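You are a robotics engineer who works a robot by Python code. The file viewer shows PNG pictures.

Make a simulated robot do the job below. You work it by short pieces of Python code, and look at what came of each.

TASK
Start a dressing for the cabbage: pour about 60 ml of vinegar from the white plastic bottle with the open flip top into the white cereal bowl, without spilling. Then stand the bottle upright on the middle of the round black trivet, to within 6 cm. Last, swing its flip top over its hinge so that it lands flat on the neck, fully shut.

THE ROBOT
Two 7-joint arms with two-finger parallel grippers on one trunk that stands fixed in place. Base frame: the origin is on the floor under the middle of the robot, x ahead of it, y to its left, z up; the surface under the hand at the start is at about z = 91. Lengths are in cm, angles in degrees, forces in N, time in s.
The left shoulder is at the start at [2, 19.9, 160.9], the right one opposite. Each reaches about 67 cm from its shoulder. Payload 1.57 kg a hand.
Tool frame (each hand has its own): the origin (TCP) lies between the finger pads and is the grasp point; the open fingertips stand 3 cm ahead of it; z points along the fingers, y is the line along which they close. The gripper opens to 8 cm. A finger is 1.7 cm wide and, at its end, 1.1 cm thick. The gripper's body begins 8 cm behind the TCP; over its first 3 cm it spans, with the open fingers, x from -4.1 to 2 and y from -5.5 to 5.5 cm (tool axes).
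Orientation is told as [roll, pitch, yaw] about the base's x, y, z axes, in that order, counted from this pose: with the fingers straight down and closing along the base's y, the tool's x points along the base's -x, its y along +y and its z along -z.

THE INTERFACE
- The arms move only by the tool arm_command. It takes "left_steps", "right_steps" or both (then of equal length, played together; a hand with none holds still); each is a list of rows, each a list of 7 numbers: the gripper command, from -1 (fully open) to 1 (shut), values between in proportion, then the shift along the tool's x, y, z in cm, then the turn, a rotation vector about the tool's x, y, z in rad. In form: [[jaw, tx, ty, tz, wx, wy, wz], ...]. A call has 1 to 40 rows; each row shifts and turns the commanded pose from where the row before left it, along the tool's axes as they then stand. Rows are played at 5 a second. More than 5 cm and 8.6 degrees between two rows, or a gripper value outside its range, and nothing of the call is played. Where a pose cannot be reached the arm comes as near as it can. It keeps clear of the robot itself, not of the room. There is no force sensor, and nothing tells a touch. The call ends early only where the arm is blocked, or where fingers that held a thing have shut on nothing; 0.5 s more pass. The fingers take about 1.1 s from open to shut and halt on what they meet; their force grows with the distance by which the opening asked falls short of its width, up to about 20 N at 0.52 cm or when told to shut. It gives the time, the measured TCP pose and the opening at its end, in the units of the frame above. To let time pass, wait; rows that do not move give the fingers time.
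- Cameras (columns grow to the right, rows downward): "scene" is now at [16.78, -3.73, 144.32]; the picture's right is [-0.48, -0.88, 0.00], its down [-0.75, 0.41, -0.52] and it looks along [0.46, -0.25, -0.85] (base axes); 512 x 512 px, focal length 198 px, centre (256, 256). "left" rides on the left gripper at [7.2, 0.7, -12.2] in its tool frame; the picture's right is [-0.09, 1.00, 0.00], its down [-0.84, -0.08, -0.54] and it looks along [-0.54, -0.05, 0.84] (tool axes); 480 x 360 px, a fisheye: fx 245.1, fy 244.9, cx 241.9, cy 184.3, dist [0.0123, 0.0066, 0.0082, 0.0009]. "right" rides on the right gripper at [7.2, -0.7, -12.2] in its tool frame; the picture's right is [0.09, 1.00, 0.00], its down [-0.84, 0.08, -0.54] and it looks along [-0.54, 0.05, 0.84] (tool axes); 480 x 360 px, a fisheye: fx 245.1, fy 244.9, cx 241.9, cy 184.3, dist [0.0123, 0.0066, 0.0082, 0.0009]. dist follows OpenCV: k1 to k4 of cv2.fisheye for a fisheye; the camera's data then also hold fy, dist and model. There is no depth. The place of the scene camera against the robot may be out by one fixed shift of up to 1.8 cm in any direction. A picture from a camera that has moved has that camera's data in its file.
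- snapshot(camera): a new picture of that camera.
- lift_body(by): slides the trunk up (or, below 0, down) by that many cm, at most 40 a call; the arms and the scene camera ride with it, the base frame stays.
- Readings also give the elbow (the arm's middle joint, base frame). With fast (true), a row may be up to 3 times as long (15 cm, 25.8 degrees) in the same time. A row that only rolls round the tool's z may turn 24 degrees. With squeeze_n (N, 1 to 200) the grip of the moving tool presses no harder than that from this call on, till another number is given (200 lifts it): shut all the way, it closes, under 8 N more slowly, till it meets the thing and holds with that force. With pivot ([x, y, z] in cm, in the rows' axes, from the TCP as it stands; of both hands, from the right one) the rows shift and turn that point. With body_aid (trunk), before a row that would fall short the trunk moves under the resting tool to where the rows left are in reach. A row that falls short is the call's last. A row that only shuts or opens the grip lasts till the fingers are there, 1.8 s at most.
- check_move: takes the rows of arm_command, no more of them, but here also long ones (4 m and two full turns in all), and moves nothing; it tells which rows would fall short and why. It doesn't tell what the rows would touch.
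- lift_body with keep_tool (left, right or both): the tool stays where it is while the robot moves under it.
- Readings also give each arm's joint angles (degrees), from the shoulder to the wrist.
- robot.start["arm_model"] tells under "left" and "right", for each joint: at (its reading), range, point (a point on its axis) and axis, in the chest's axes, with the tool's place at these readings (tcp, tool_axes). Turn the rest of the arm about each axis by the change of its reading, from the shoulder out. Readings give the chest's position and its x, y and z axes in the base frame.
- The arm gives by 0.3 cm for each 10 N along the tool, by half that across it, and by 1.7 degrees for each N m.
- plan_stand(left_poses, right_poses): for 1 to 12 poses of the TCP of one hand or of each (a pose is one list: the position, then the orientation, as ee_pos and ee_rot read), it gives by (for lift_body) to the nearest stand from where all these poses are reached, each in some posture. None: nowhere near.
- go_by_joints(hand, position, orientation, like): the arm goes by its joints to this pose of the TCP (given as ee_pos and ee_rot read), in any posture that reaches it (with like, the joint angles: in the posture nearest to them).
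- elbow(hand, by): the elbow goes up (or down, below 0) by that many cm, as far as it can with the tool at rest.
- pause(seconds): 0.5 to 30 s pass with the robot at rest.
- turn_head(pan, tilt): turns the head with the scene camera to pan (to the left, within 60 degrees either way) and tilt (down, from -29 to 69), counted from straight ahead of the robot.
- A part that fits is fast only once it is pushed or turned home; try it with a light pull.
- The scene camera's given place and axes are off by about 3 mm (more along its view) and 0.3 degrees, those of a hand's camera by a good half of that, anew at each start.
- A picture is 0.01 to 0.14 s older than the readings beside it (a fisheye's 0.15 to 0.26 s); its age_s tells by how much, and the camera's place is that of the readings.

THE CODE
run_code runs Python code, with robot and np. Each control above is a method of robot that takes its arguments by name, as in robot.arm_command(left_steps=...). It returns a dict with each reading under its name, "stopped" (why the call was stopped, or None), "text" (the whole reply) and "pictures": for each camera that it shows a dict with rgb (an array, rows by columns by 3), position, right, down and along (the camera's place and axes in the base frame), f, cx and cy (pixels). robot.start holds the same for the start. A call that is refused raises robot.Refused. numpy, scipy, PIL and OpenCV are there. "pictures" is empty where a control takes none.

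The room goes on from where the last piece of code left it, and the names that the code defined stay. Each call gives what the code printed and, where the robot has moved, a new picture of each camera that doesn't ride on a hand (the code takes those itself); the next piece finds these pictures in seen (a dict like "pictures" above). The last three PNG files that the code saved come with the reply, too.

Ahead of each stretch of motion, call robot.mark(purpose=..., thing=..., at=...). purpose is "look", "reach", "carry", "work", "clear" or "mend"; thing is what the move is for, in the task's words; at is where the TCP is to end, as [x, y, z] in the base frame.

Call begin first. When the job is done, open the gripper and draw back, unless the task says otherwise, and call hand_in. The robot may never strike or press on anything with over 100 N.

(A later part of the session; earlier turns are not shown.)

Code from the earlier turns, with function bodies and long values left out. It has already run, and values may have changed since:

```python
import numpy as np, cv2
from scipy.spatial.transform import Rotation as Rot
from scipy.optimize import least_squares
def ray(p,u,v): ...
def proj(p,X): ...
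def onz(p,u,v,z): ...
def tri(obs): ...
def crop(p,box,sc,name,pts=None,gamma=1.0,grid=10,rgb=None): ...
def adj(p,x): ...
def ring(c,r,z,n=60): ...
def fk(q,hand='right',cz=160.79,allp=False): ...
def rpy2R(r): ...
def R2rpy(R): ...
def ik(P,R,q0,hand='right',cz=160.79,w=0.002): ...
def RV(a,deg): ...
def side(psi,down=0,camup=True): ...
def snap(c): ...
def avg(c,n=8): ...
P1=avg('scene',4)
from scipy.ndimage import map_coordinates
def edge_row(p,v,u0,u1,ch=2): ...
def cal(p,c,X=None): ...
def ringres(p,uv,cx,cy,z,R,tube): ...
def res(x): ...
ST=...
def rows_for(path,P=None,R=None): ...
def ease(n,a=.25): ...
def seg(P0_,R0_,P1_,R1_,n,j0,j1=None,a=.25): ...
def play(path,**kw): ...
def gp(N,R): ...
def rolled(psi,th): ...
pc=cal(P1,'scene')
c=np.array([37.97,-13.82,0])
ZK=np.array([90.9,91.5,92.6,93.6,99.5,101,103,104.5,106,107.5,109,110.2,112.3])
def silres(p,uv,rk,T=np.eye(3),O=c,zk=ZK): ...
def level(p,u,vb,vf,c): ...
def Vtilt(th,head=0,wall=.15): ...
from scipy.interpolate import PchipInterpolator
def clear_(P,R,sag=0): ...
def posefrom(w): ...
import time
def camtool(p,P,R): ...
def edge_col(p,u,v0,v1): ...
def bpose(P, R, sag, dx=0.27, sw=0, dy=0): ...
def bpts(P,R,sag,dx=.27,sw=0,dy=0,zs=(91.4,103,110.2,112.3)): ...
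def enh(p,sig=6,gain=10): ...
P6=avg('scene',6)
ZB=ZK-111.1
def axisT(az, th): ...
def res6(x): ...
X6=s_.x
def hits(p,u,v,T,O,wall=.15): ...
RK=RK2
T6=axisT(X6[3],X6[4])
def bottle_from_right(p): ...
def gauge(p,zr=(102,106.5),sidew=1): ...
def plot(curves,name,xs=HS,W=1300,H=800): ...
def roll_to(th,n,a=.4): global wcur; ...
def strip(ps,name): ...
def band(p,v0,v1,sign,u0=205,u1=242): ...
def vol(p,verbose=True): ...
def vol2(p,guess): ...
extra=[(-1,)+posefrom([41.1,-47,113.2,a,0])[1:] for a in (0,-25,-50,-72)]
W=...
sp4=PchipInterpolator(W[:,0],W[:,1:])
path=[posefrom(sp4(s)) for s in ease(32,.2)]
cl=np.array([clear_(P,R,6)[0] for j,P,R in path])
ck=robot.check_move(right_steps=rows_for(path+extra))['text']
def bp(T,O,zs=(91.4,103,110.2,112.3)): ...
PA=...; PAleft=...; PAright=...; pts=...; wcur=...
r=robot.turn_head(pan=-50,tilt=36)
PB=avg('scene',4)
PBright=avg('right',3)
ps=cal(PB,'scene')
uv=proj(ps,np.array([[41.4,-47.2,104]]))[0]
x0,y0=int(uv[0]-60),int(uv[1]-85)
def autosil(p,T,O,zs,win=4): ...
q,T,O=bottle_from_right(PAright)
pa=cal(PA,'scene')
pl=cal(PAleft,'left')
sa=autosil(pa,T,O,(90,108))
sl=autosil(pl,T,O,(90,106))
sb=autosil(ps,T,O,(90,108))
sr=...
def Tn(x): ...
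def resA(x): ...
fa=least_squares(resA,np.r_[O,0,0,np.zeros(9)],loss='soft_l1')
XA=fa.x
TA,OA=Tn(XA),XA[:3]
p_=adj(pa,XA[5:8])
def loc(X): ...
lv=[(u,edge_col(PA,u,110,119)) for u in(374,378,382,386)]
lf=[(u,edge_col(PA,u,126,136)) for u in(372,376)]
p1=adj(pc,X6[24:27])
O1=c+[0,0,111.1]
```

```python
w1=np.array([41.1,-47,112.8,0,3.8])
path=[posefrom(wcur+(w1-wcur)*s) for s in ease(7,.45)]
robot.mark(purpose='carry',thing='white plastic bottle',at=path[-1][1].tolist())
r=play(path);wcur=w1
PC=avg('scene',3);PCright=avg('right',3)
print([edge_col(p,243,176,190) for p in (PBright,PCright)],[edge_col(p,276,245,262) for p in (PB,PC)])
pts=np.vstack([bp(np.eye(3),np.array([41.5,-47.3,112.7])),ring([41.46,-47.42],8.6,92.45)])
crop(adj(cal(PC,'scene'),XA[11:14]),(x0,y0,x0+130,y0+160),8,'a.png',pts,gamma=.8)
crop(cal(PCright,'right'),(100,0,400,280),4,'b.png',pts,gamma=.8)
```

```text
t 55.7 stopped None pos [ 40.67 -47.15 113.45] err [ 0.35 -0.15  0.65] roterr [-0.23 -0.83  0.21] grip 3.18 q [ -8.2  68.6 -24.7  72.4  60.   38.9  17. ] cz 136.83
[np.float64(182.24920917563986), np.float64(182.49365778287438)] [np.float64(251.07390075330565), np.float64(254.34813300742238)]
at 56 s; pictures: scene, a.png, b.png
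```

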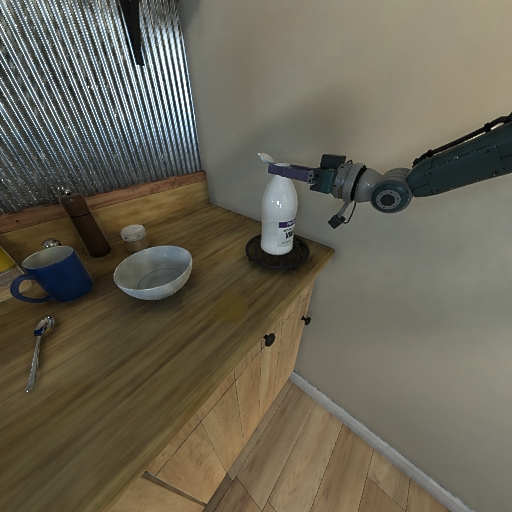

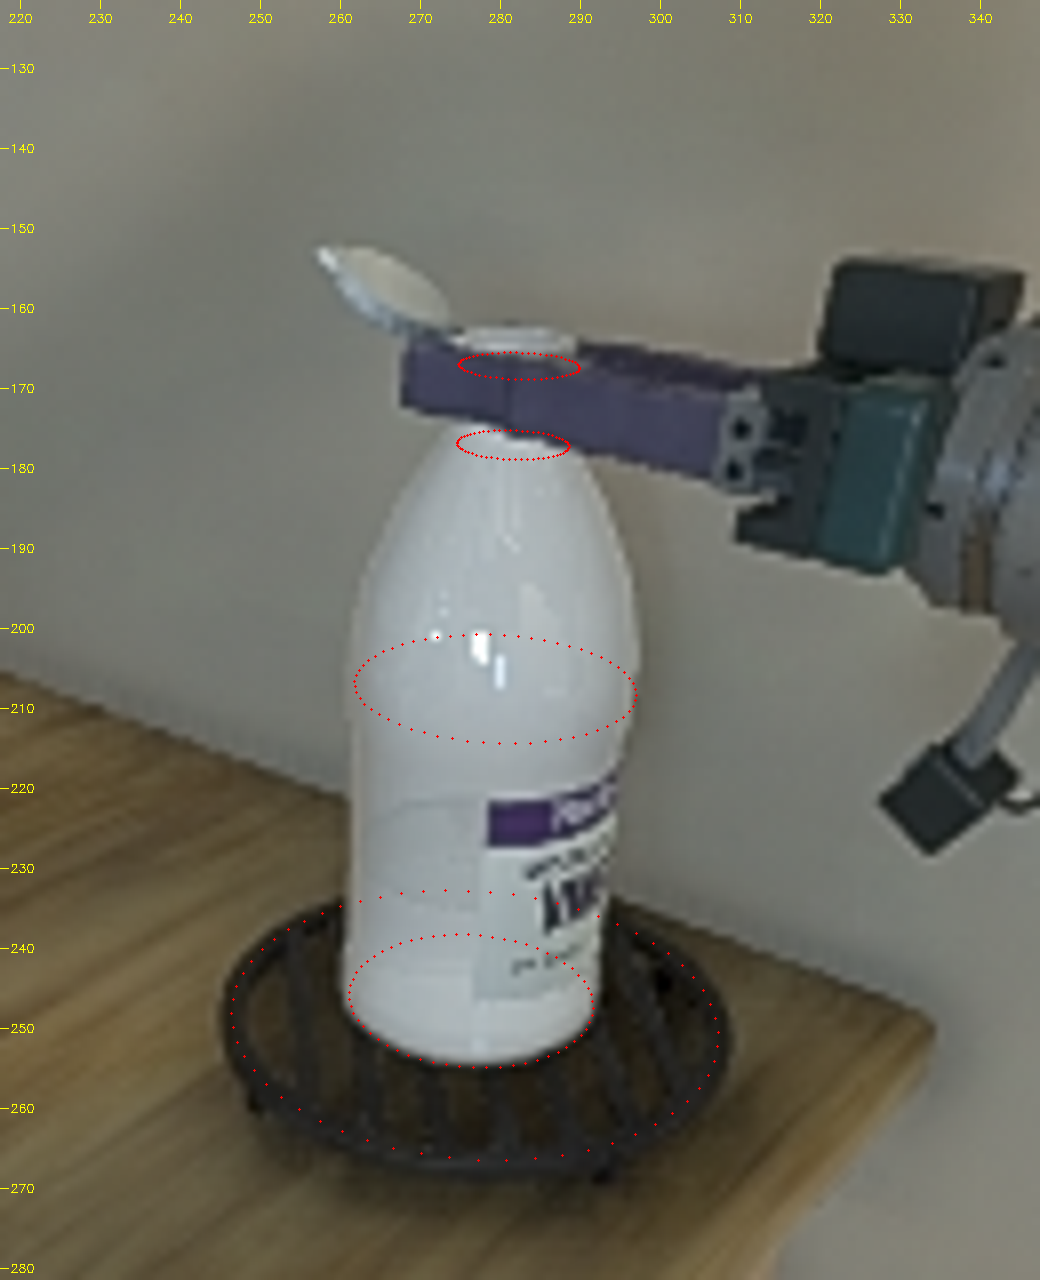

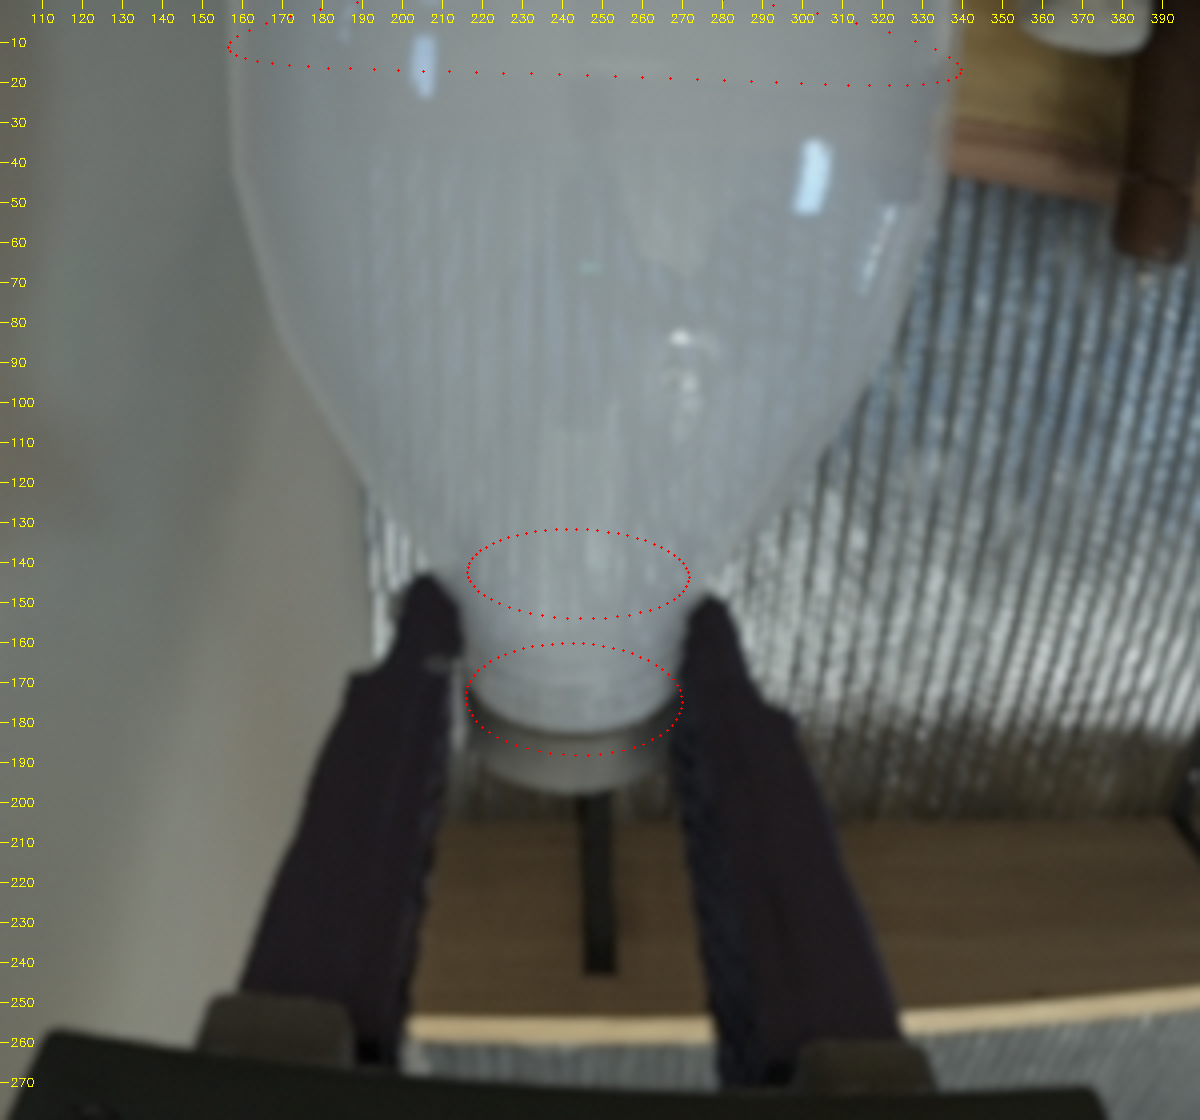

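```python
w1=np.array([41.25,-47.05,113.35,0,3.8])
j,P,R=posefrom(w1)
robot.mark(purpose='clear',thing='white plastic bottle',at=P.tolist())
r=play([(1,P,R),(-1,P,R)]);wcur=w1
time.sleep(1)
PD=avg('scene',4);PDright=avg('right',4);PDleft=avg('left',2)
pts=np.vstack([bp(np.eye(3),np.array([41.6,-47.35,113.3])),ring([41.46,-47.42],8.6,92.9)])
crop(adj(cal(PD,'scene'),XA[11:14]),(x0,y0,x0+130,y0+160),8,'a.png',pts,gamma=.8)
crop(cal(PDright,'right'),(130,0,360,230),5,'b.png',pts,gamma=.8)
crop(enh(PDright,8,8),(190,110,310,220),9,'c.png')
```

```text
t 56.9 stopped None pos [ 40.5  -46.97 113.31] err [ 0.03  0.08 -0.04] roterr [-0.1  -0.01  0.2 ] grip 8.01 q [ -9.1  69.  -24.   73.3  61.   37.8  16.2] cz 136.81
at 57 s; pictures: scene, a.png, b.png, c.png
```

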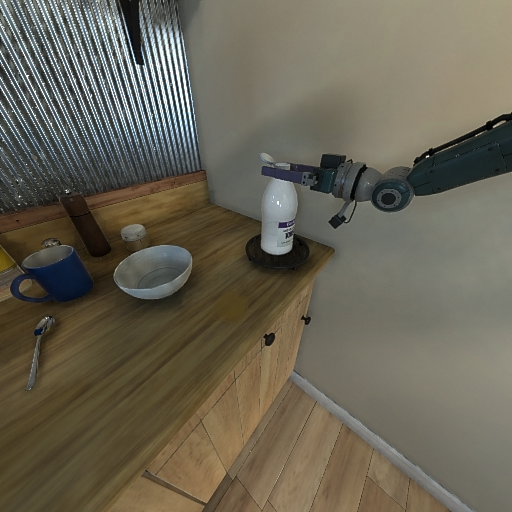

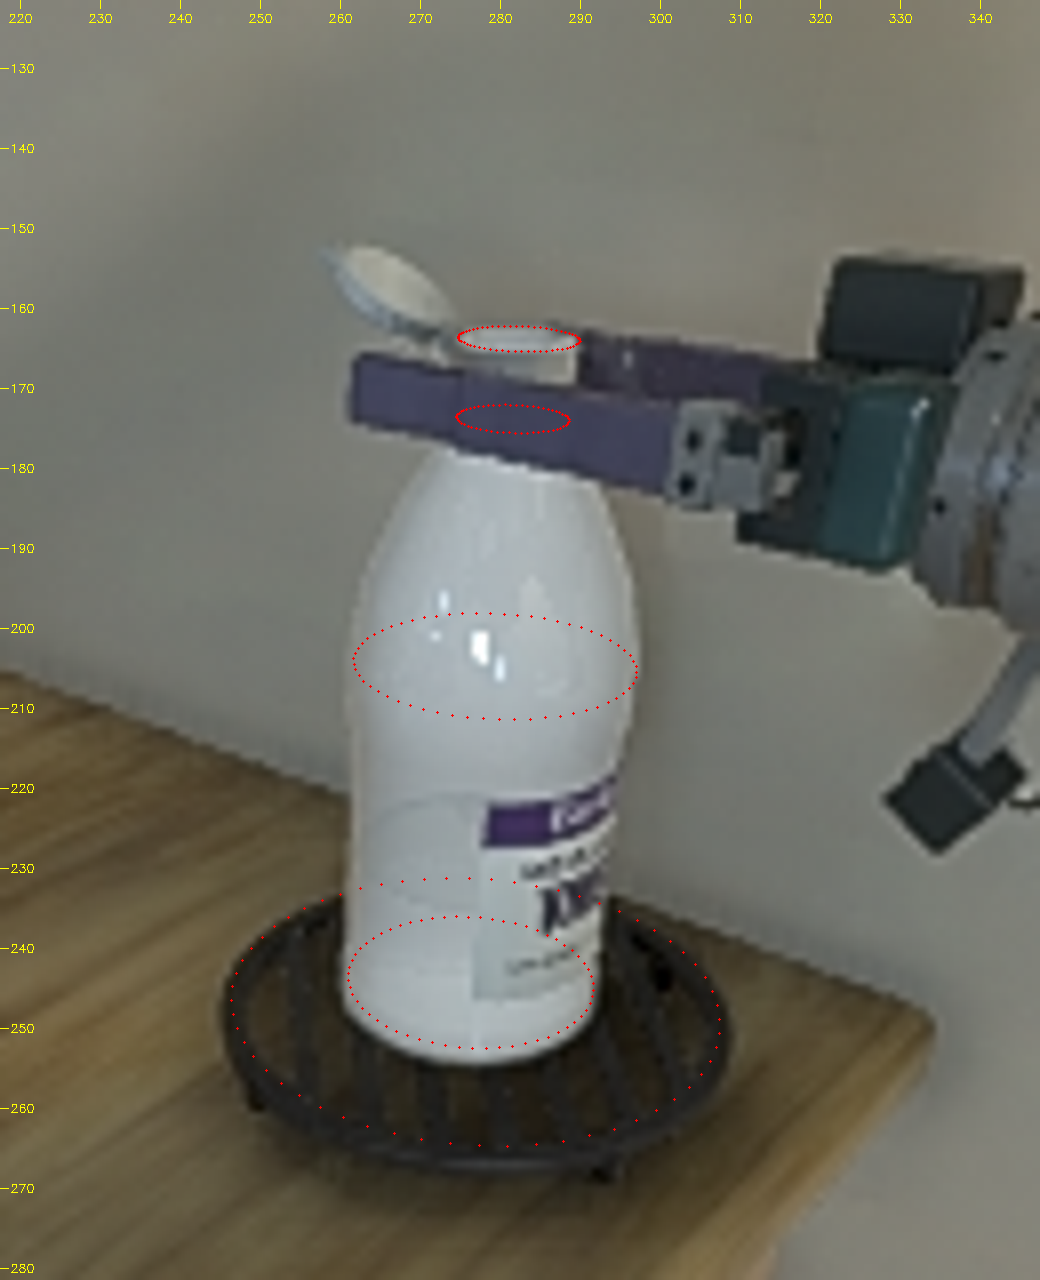

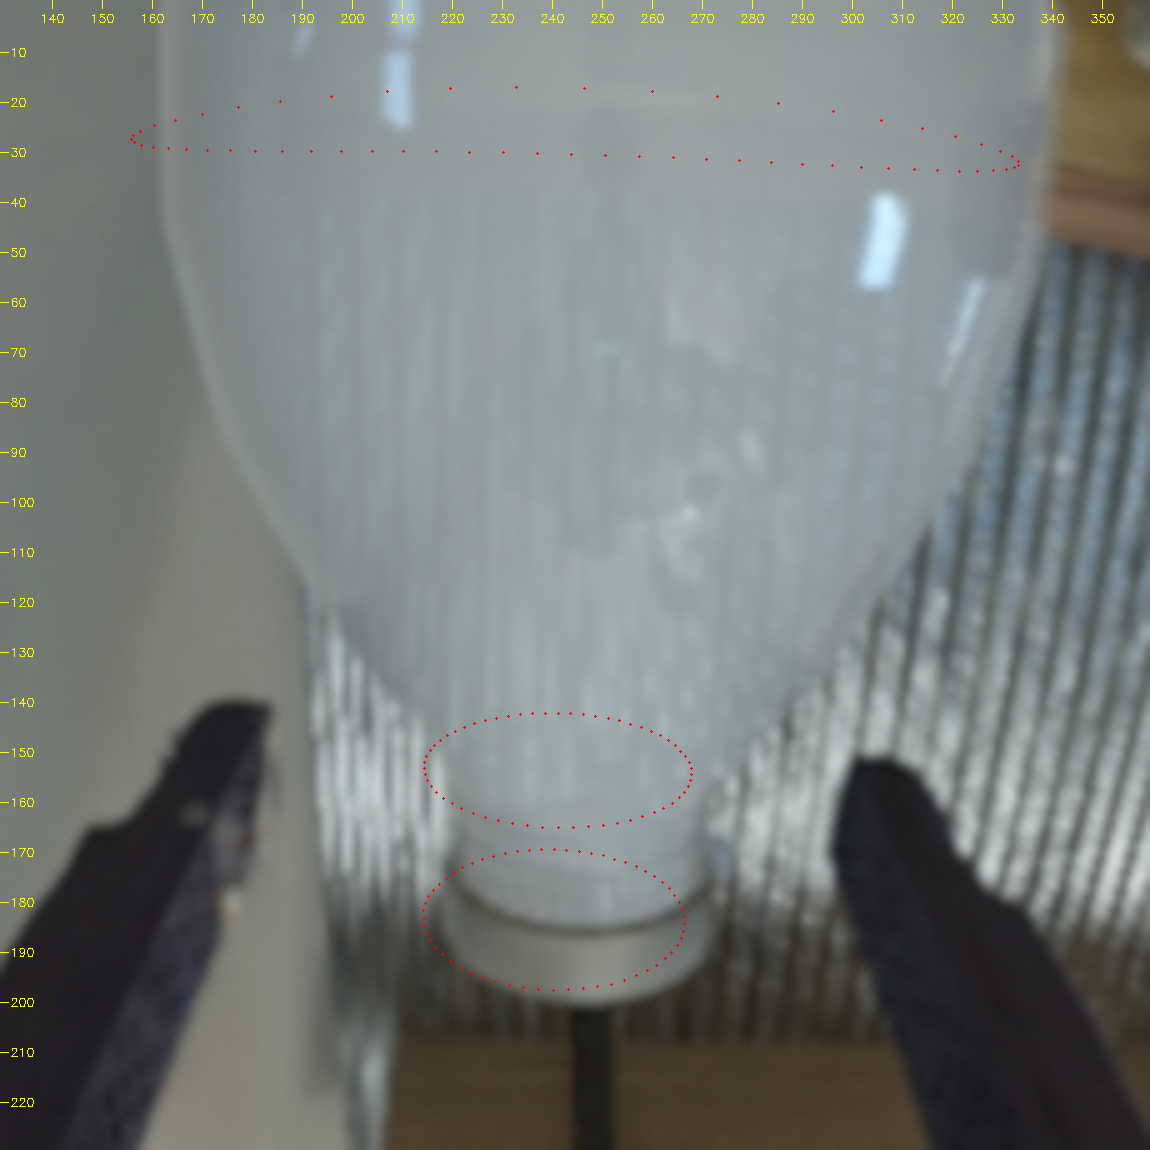

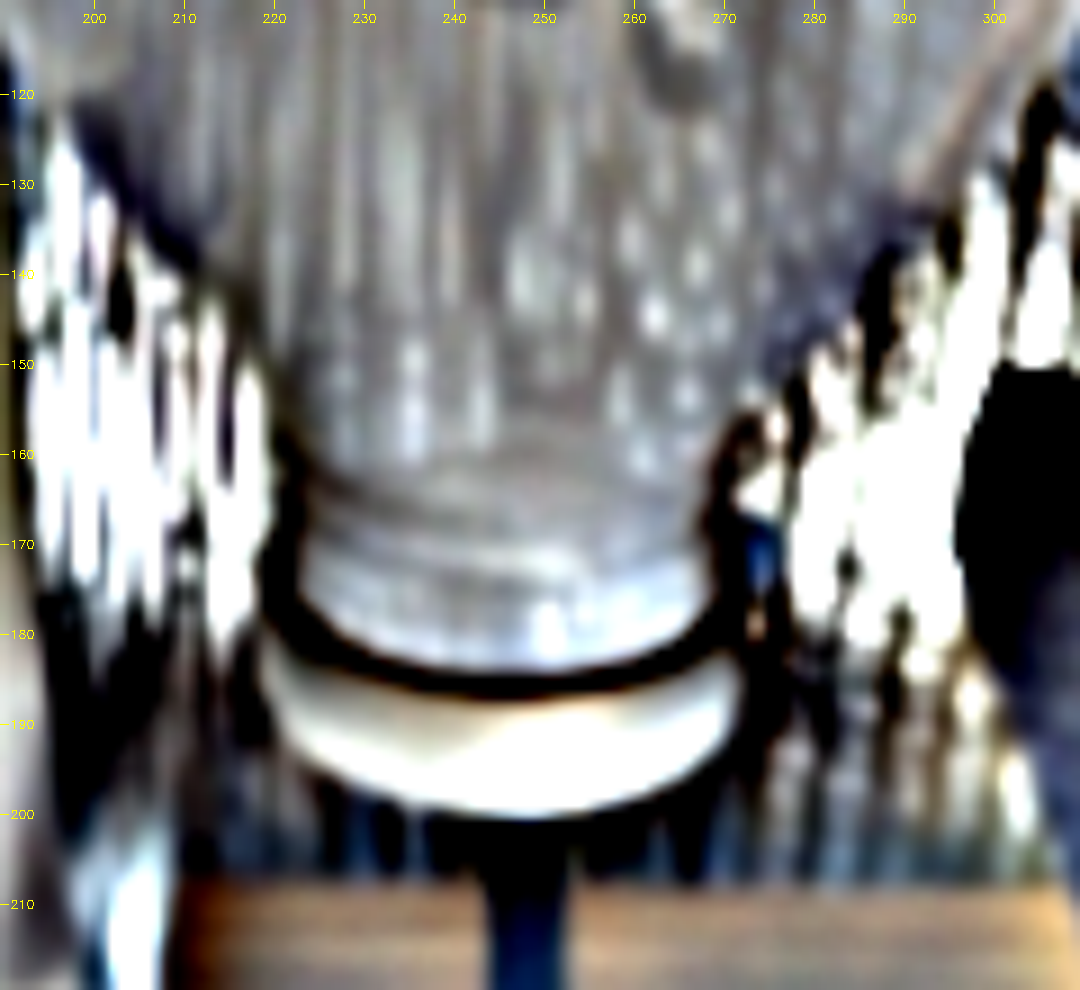

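```python
BC=np.array([41.6,-47.1,114.6]);AZ=18.
def lidpose(rho,z,psi=None,roll=0,along=0):
    # left finger's inner face at rho, finger centre at height z above the mouth
    psi=AZ-90 if psi is None else psi
    R=rolled(psi,0);N=BC+[0,0,z]+(rho-4.0)*R[:,1]+along*R[:,2]
    return (-1,gp(N,R),R)
path=[]
for s in ease(14,.3):
    psi=(AZ-90)*s;R=rolled(psi,3.8*max(0,1-2*s));R_=rolled(psi,0)
    N=wcur[:3]+(BC+[0,0,-1.0]-wcur[:3])*s+0.6*s*R_[:,1]
    path.append((-1,gp(N,R),R))
ck=robot.check_move(right_steps=rows_for(path+[lidpose(2.5,2.8),lidpose(-1.2,1.5)]))['text'];print(ck)
if 'every row' in ck:
    robot.mark(purpose='reach',thing='flip top',at=path[-1][1].tolist())
    r=play(path)
    def lidpts(al,az=None,B=None):
        az=AZ if az is None else az;B=BC if B is None else B
        e=np.array([np.cos(np.radians(az)),np.sin(np.radians(az)),0]);k=np.array([0,0,1.]);l=np.cross(k,e);a=np.radians(al)
        d=-np.cos(a)*e+np.sin(a)*k;n=np.sin(a)*e+np.cos(a)*k;H=B+1.8*e;t=np.linspace(0,2*np.pi,40)
        X=[H+np.outer(1.8+1.68*np.cos(t),d)+np.outer(1.68*np.sin(t),l)+h*n for h in(0.03,.7)]
        X.append(np.array([H+4.15*d+y*l+.7*n for y in np.linspace(-.6,.6,7)]));return np.vstack(X)
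    def view(al,n=3):
        global PE,PEright
        PE=avg('scene',2);PEright=avg('right',n)
        pts=np.vstack([bp(np.eye(3),BC-[0,0,1.2]),lidpts(al)])
        crop(adj(cal(PE,'scene'),XA[11:14]),(x0-20,y0-20,x0+150,y0+170),6,'a.png',pts,gamma=.8)
        crop(cal(PEright,'right'),(170,100,350,260),7,'b.png',pts,gamma=.7)
        crop(cal(PEright,'right'),(80,0,400,280),4,'c.png',None,gamma=.7)
    view(147)
```

```text
every row is in reach
t 60.1 stopped None pos [ 42.04 -46.36 113.61] err [ 0.11 -0.19  0.01] roterr [-0.1 -0.  -0. ] grip 8.01 q [ 23.5  16.9 -10.5  66.5 109.   74.5 -88. ] cz 136.91
at 60 s; pictures: scene, a.png, b.png, c.png
```

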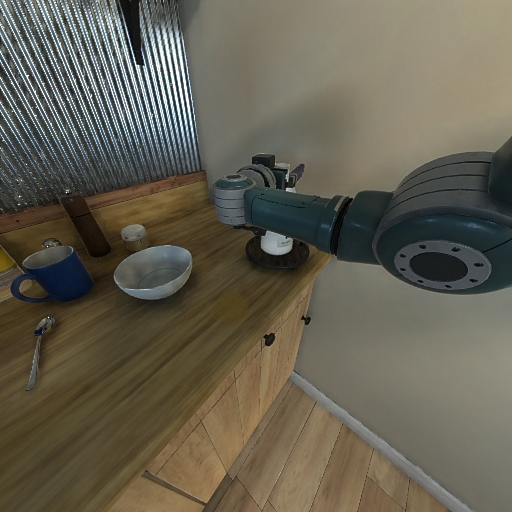

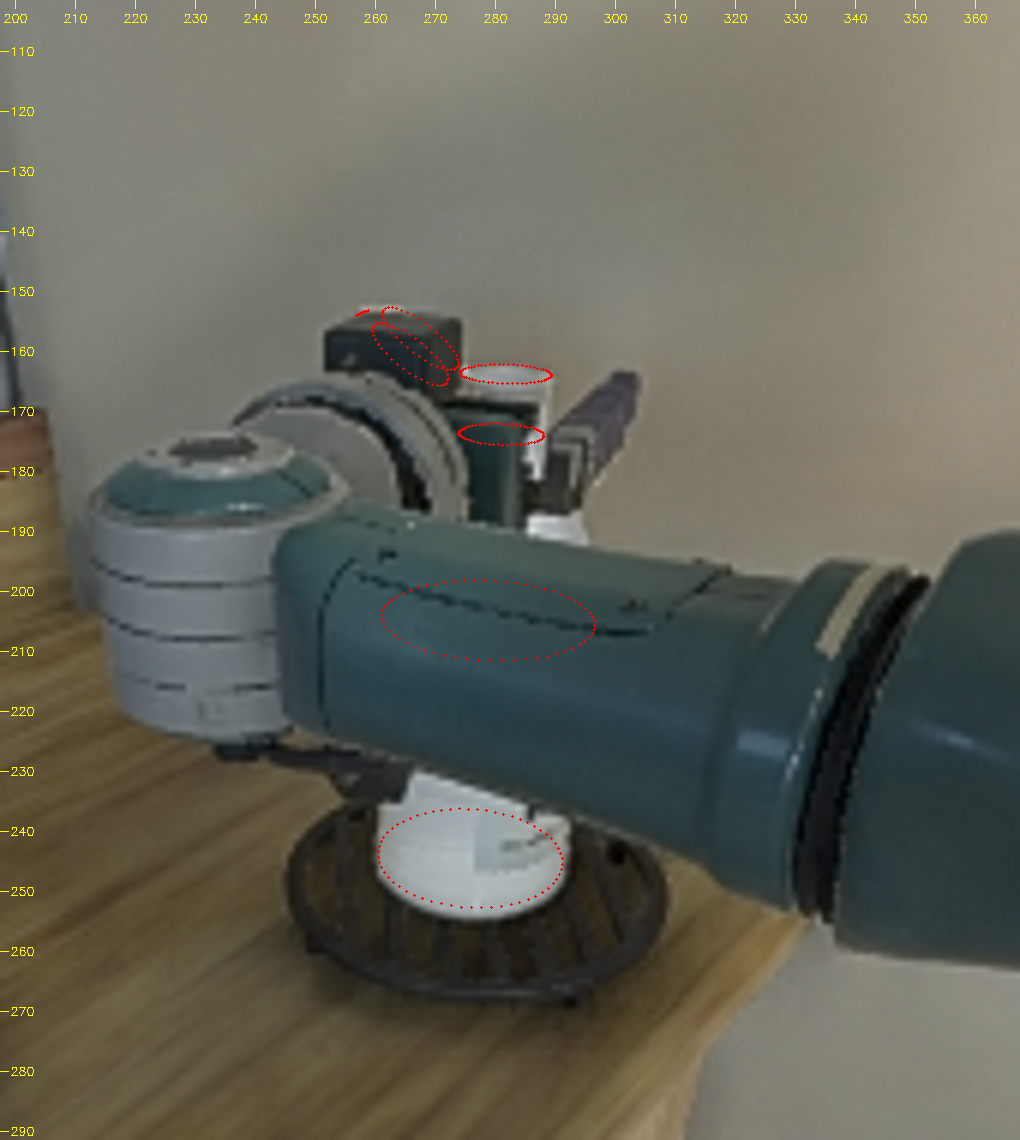

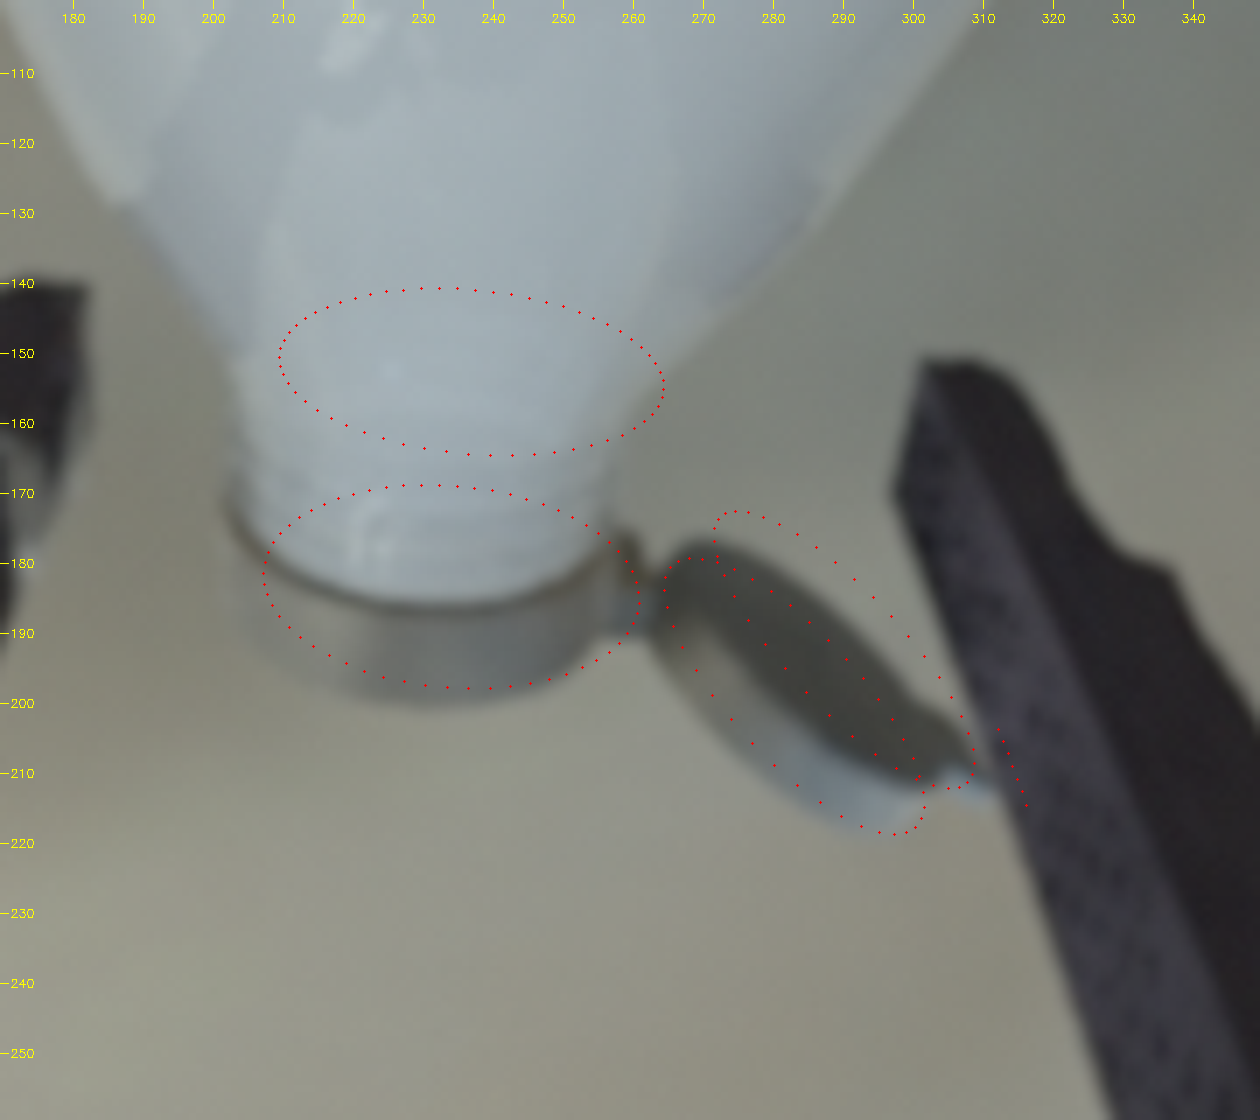

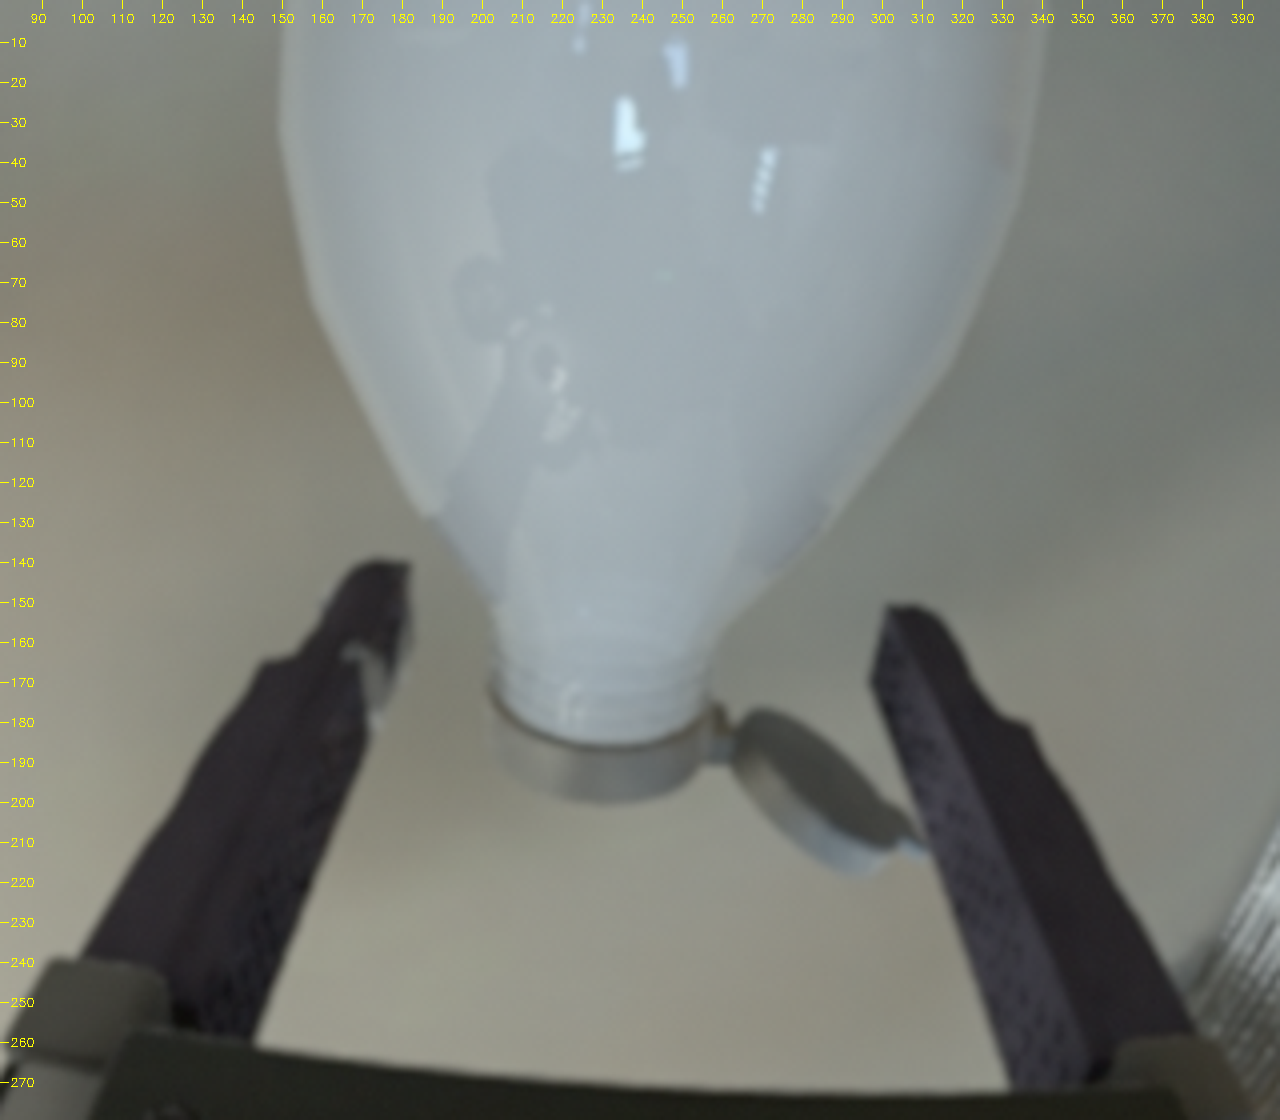

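```python
A=np.array([[0,4.6,-1.0],[1.5,4.55,.54],[2.8,3.9,1.7],[4.7,2.35,2.8],[5.7,1.5,3.2],[6.9,.3,3.1],[8.1,-.6,2.35],[9,-.9,1.55]])
sa_=PchipInterpolator(A[:,0],A[:,1:])
path=[lidpose(*sa_(4.2*s)) for s in ease(9,.3)]
robot.mark(purpose='work',thing='flip top',at=lidpose(-.9,1.4)[1].tolist())
r=play(path)
view(98)
print(edge_col(PD,276,245,262),edge_col(PE,276,245,262),edge_row(PD,243,255,266),edge_row(PE,243,255,266))
```

```text
t 62.4 stopped None pos [ 40.29 -46.83 117.1 ] err [ 0.09 -0.1  -0.05] roterr [-0.    0.03 -0.1 ] grip 8.02 q [ 18.1  19.3  -6.8  82.7 112.9  76.1 -99.3] cz 136.91
254.28615877112458 254.43826589024098 260.3486140724947 260.24893617021274
at 63 s; pictures: scene, a.png, b.png, c.png
```

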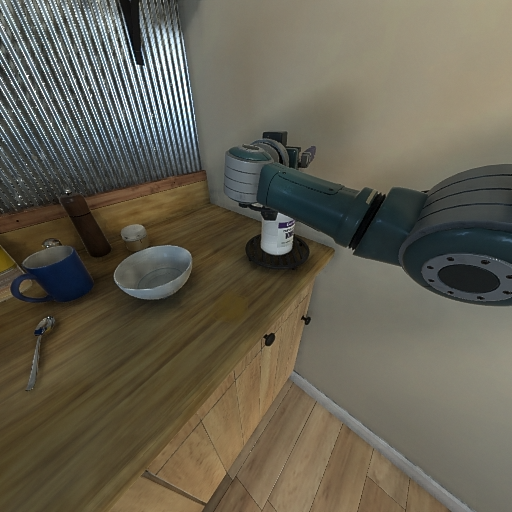

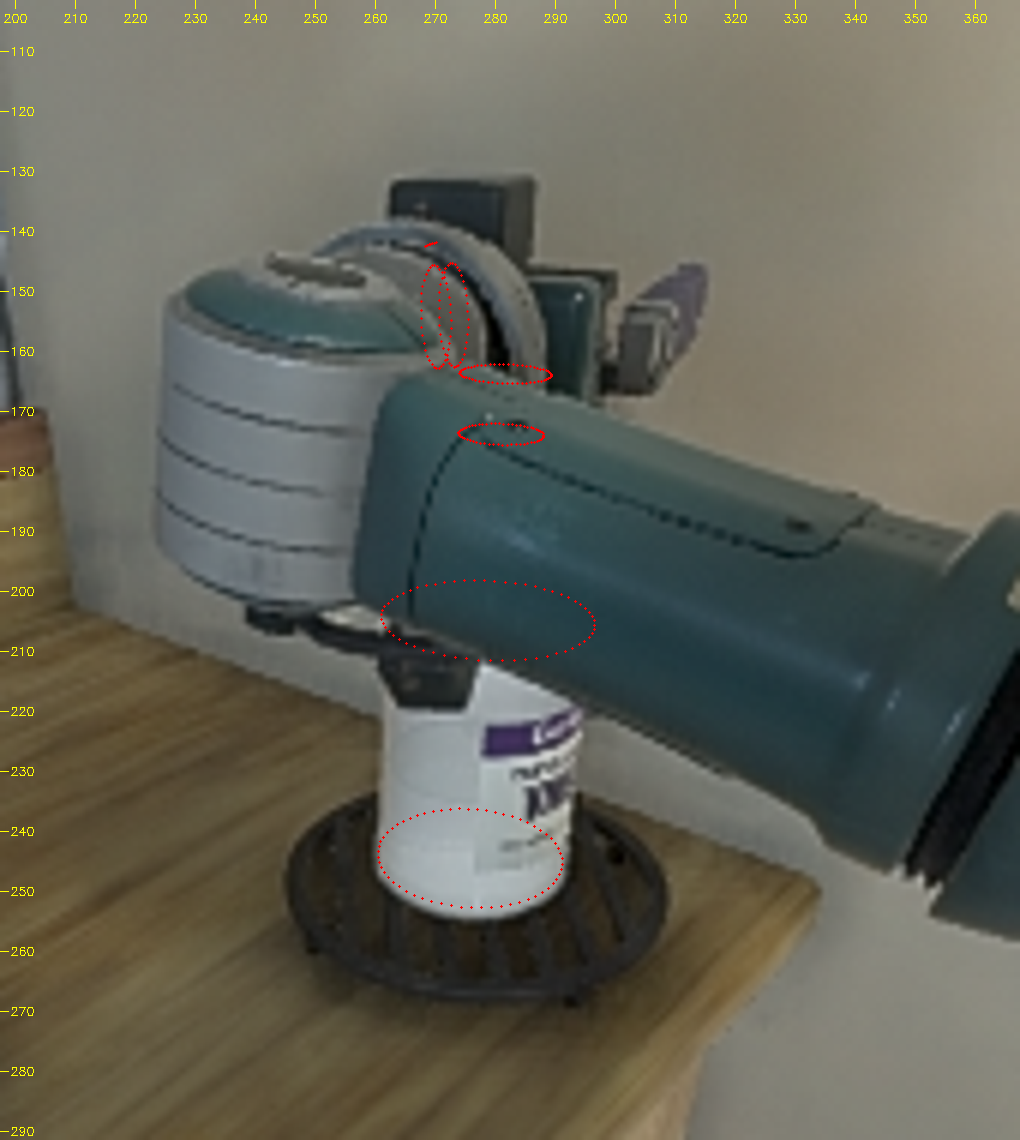

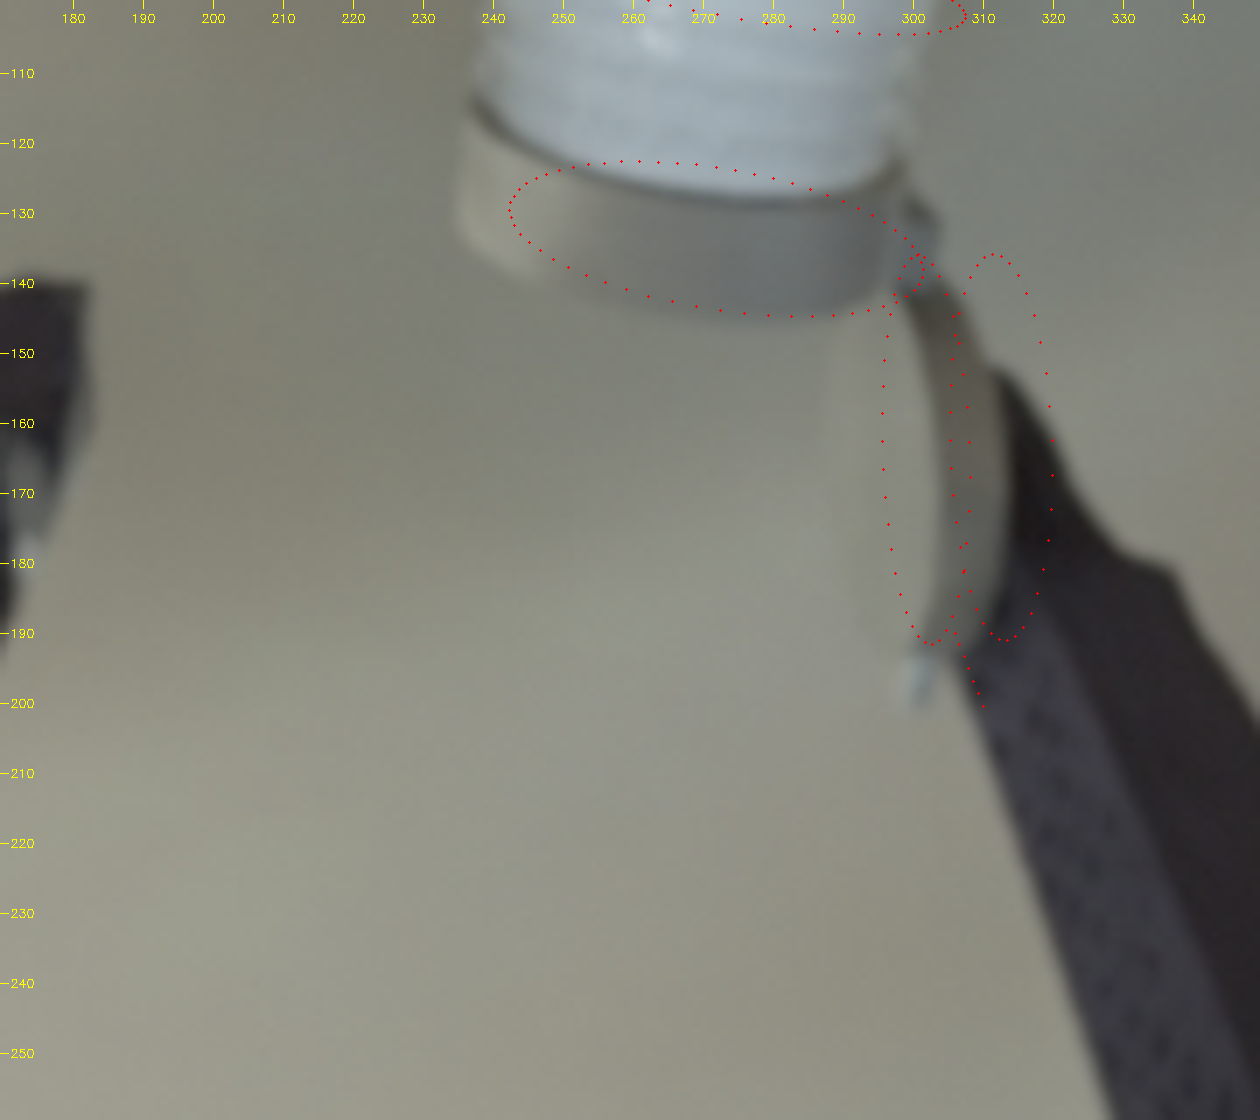

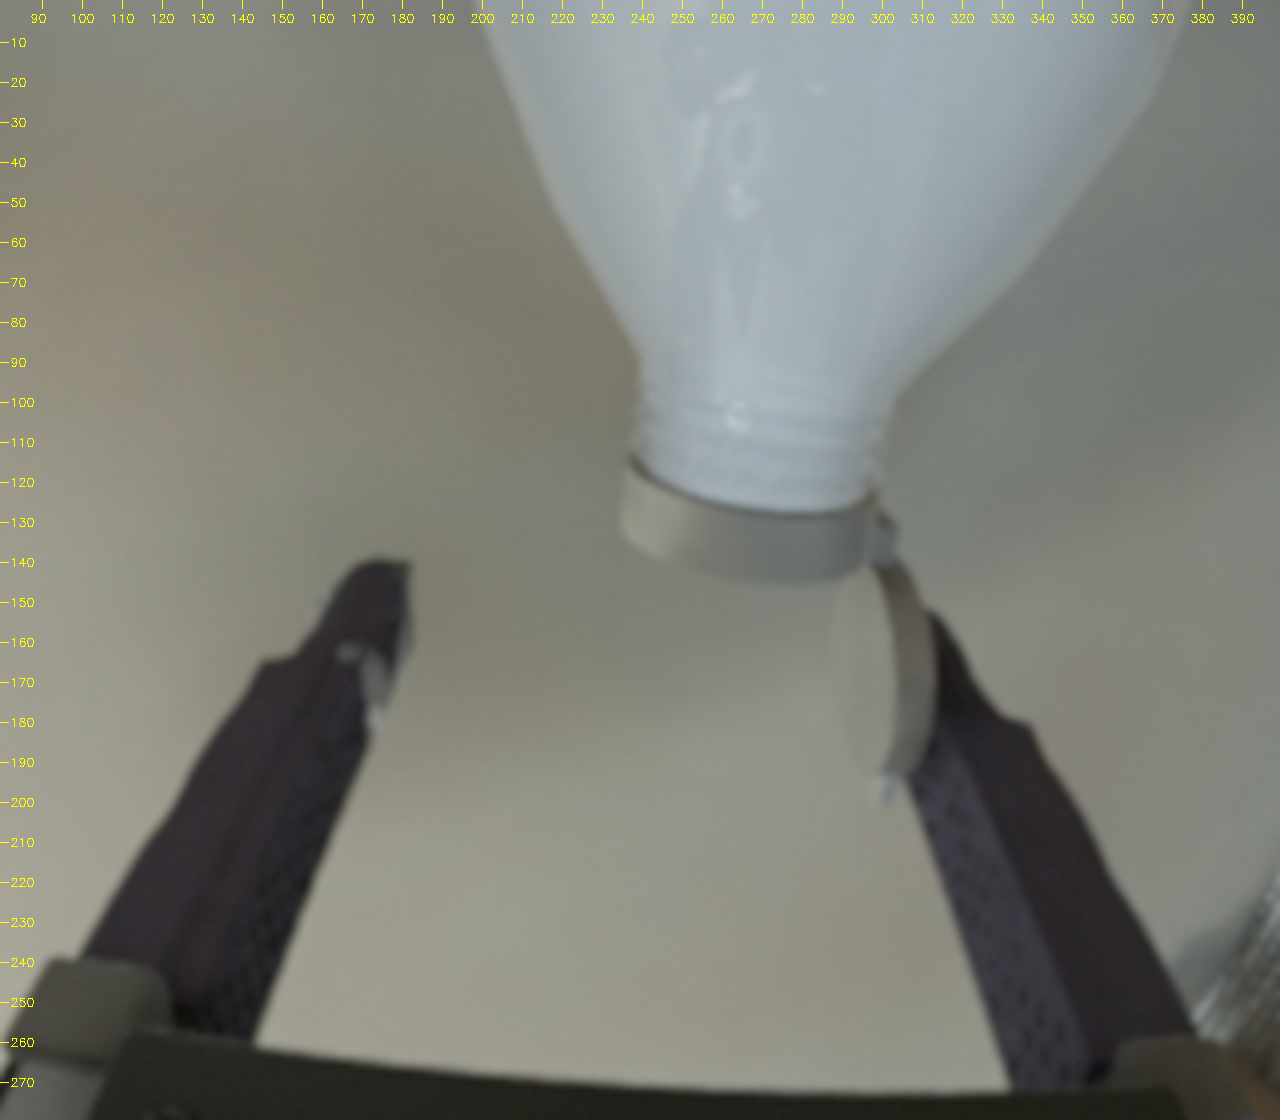

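```python
path=[lidpose(*sa_(4.2+4.8*s)) for s in ease(11,.3)]
r=play(path)
def view2(al,n=4):
    global PE,PEright
    PE=avg('scene',2);PEright=avg('right',n)
    pts=np.vstack([bp(np.eye(3),BC-[0,0,1.2]),lidpts(al)])
    crop(adj(cal(PE,'scene'),XA[11:14]),(x0-20,y0-20,x0+150,y0+170),5,'a.png',pts,gamma=.8)
    crop(cal(PEright,'right'),(260,100,400,220),9,'b.png',pts,gamma=.7)
    crop(cal(PEright,'right'),(260,100,400,220),9,'c.png',None,gamma=.7)
    print(edge_col(PD,276,245,262),edge_col(PE,276,245,262),edge_row(PD,243,255,266),edge_row(PE,243,255,266))
view2(0)
```

```text
t 64.9 stopped None pos [ 36.87 -47.83 116.11] err [ 0.17  0.04 -0.04] roterr [-0.1   0.06  0.08] grip 8.01 q [  9.   21.3  -3.6  90.9 114.   75.8 -98.8] cz 136.9
254.28615877112458 254.43083479275847 260.3486140724947 260.3510638297872
at 65 s; pictures: scene, a.png, b.png, c.png
```

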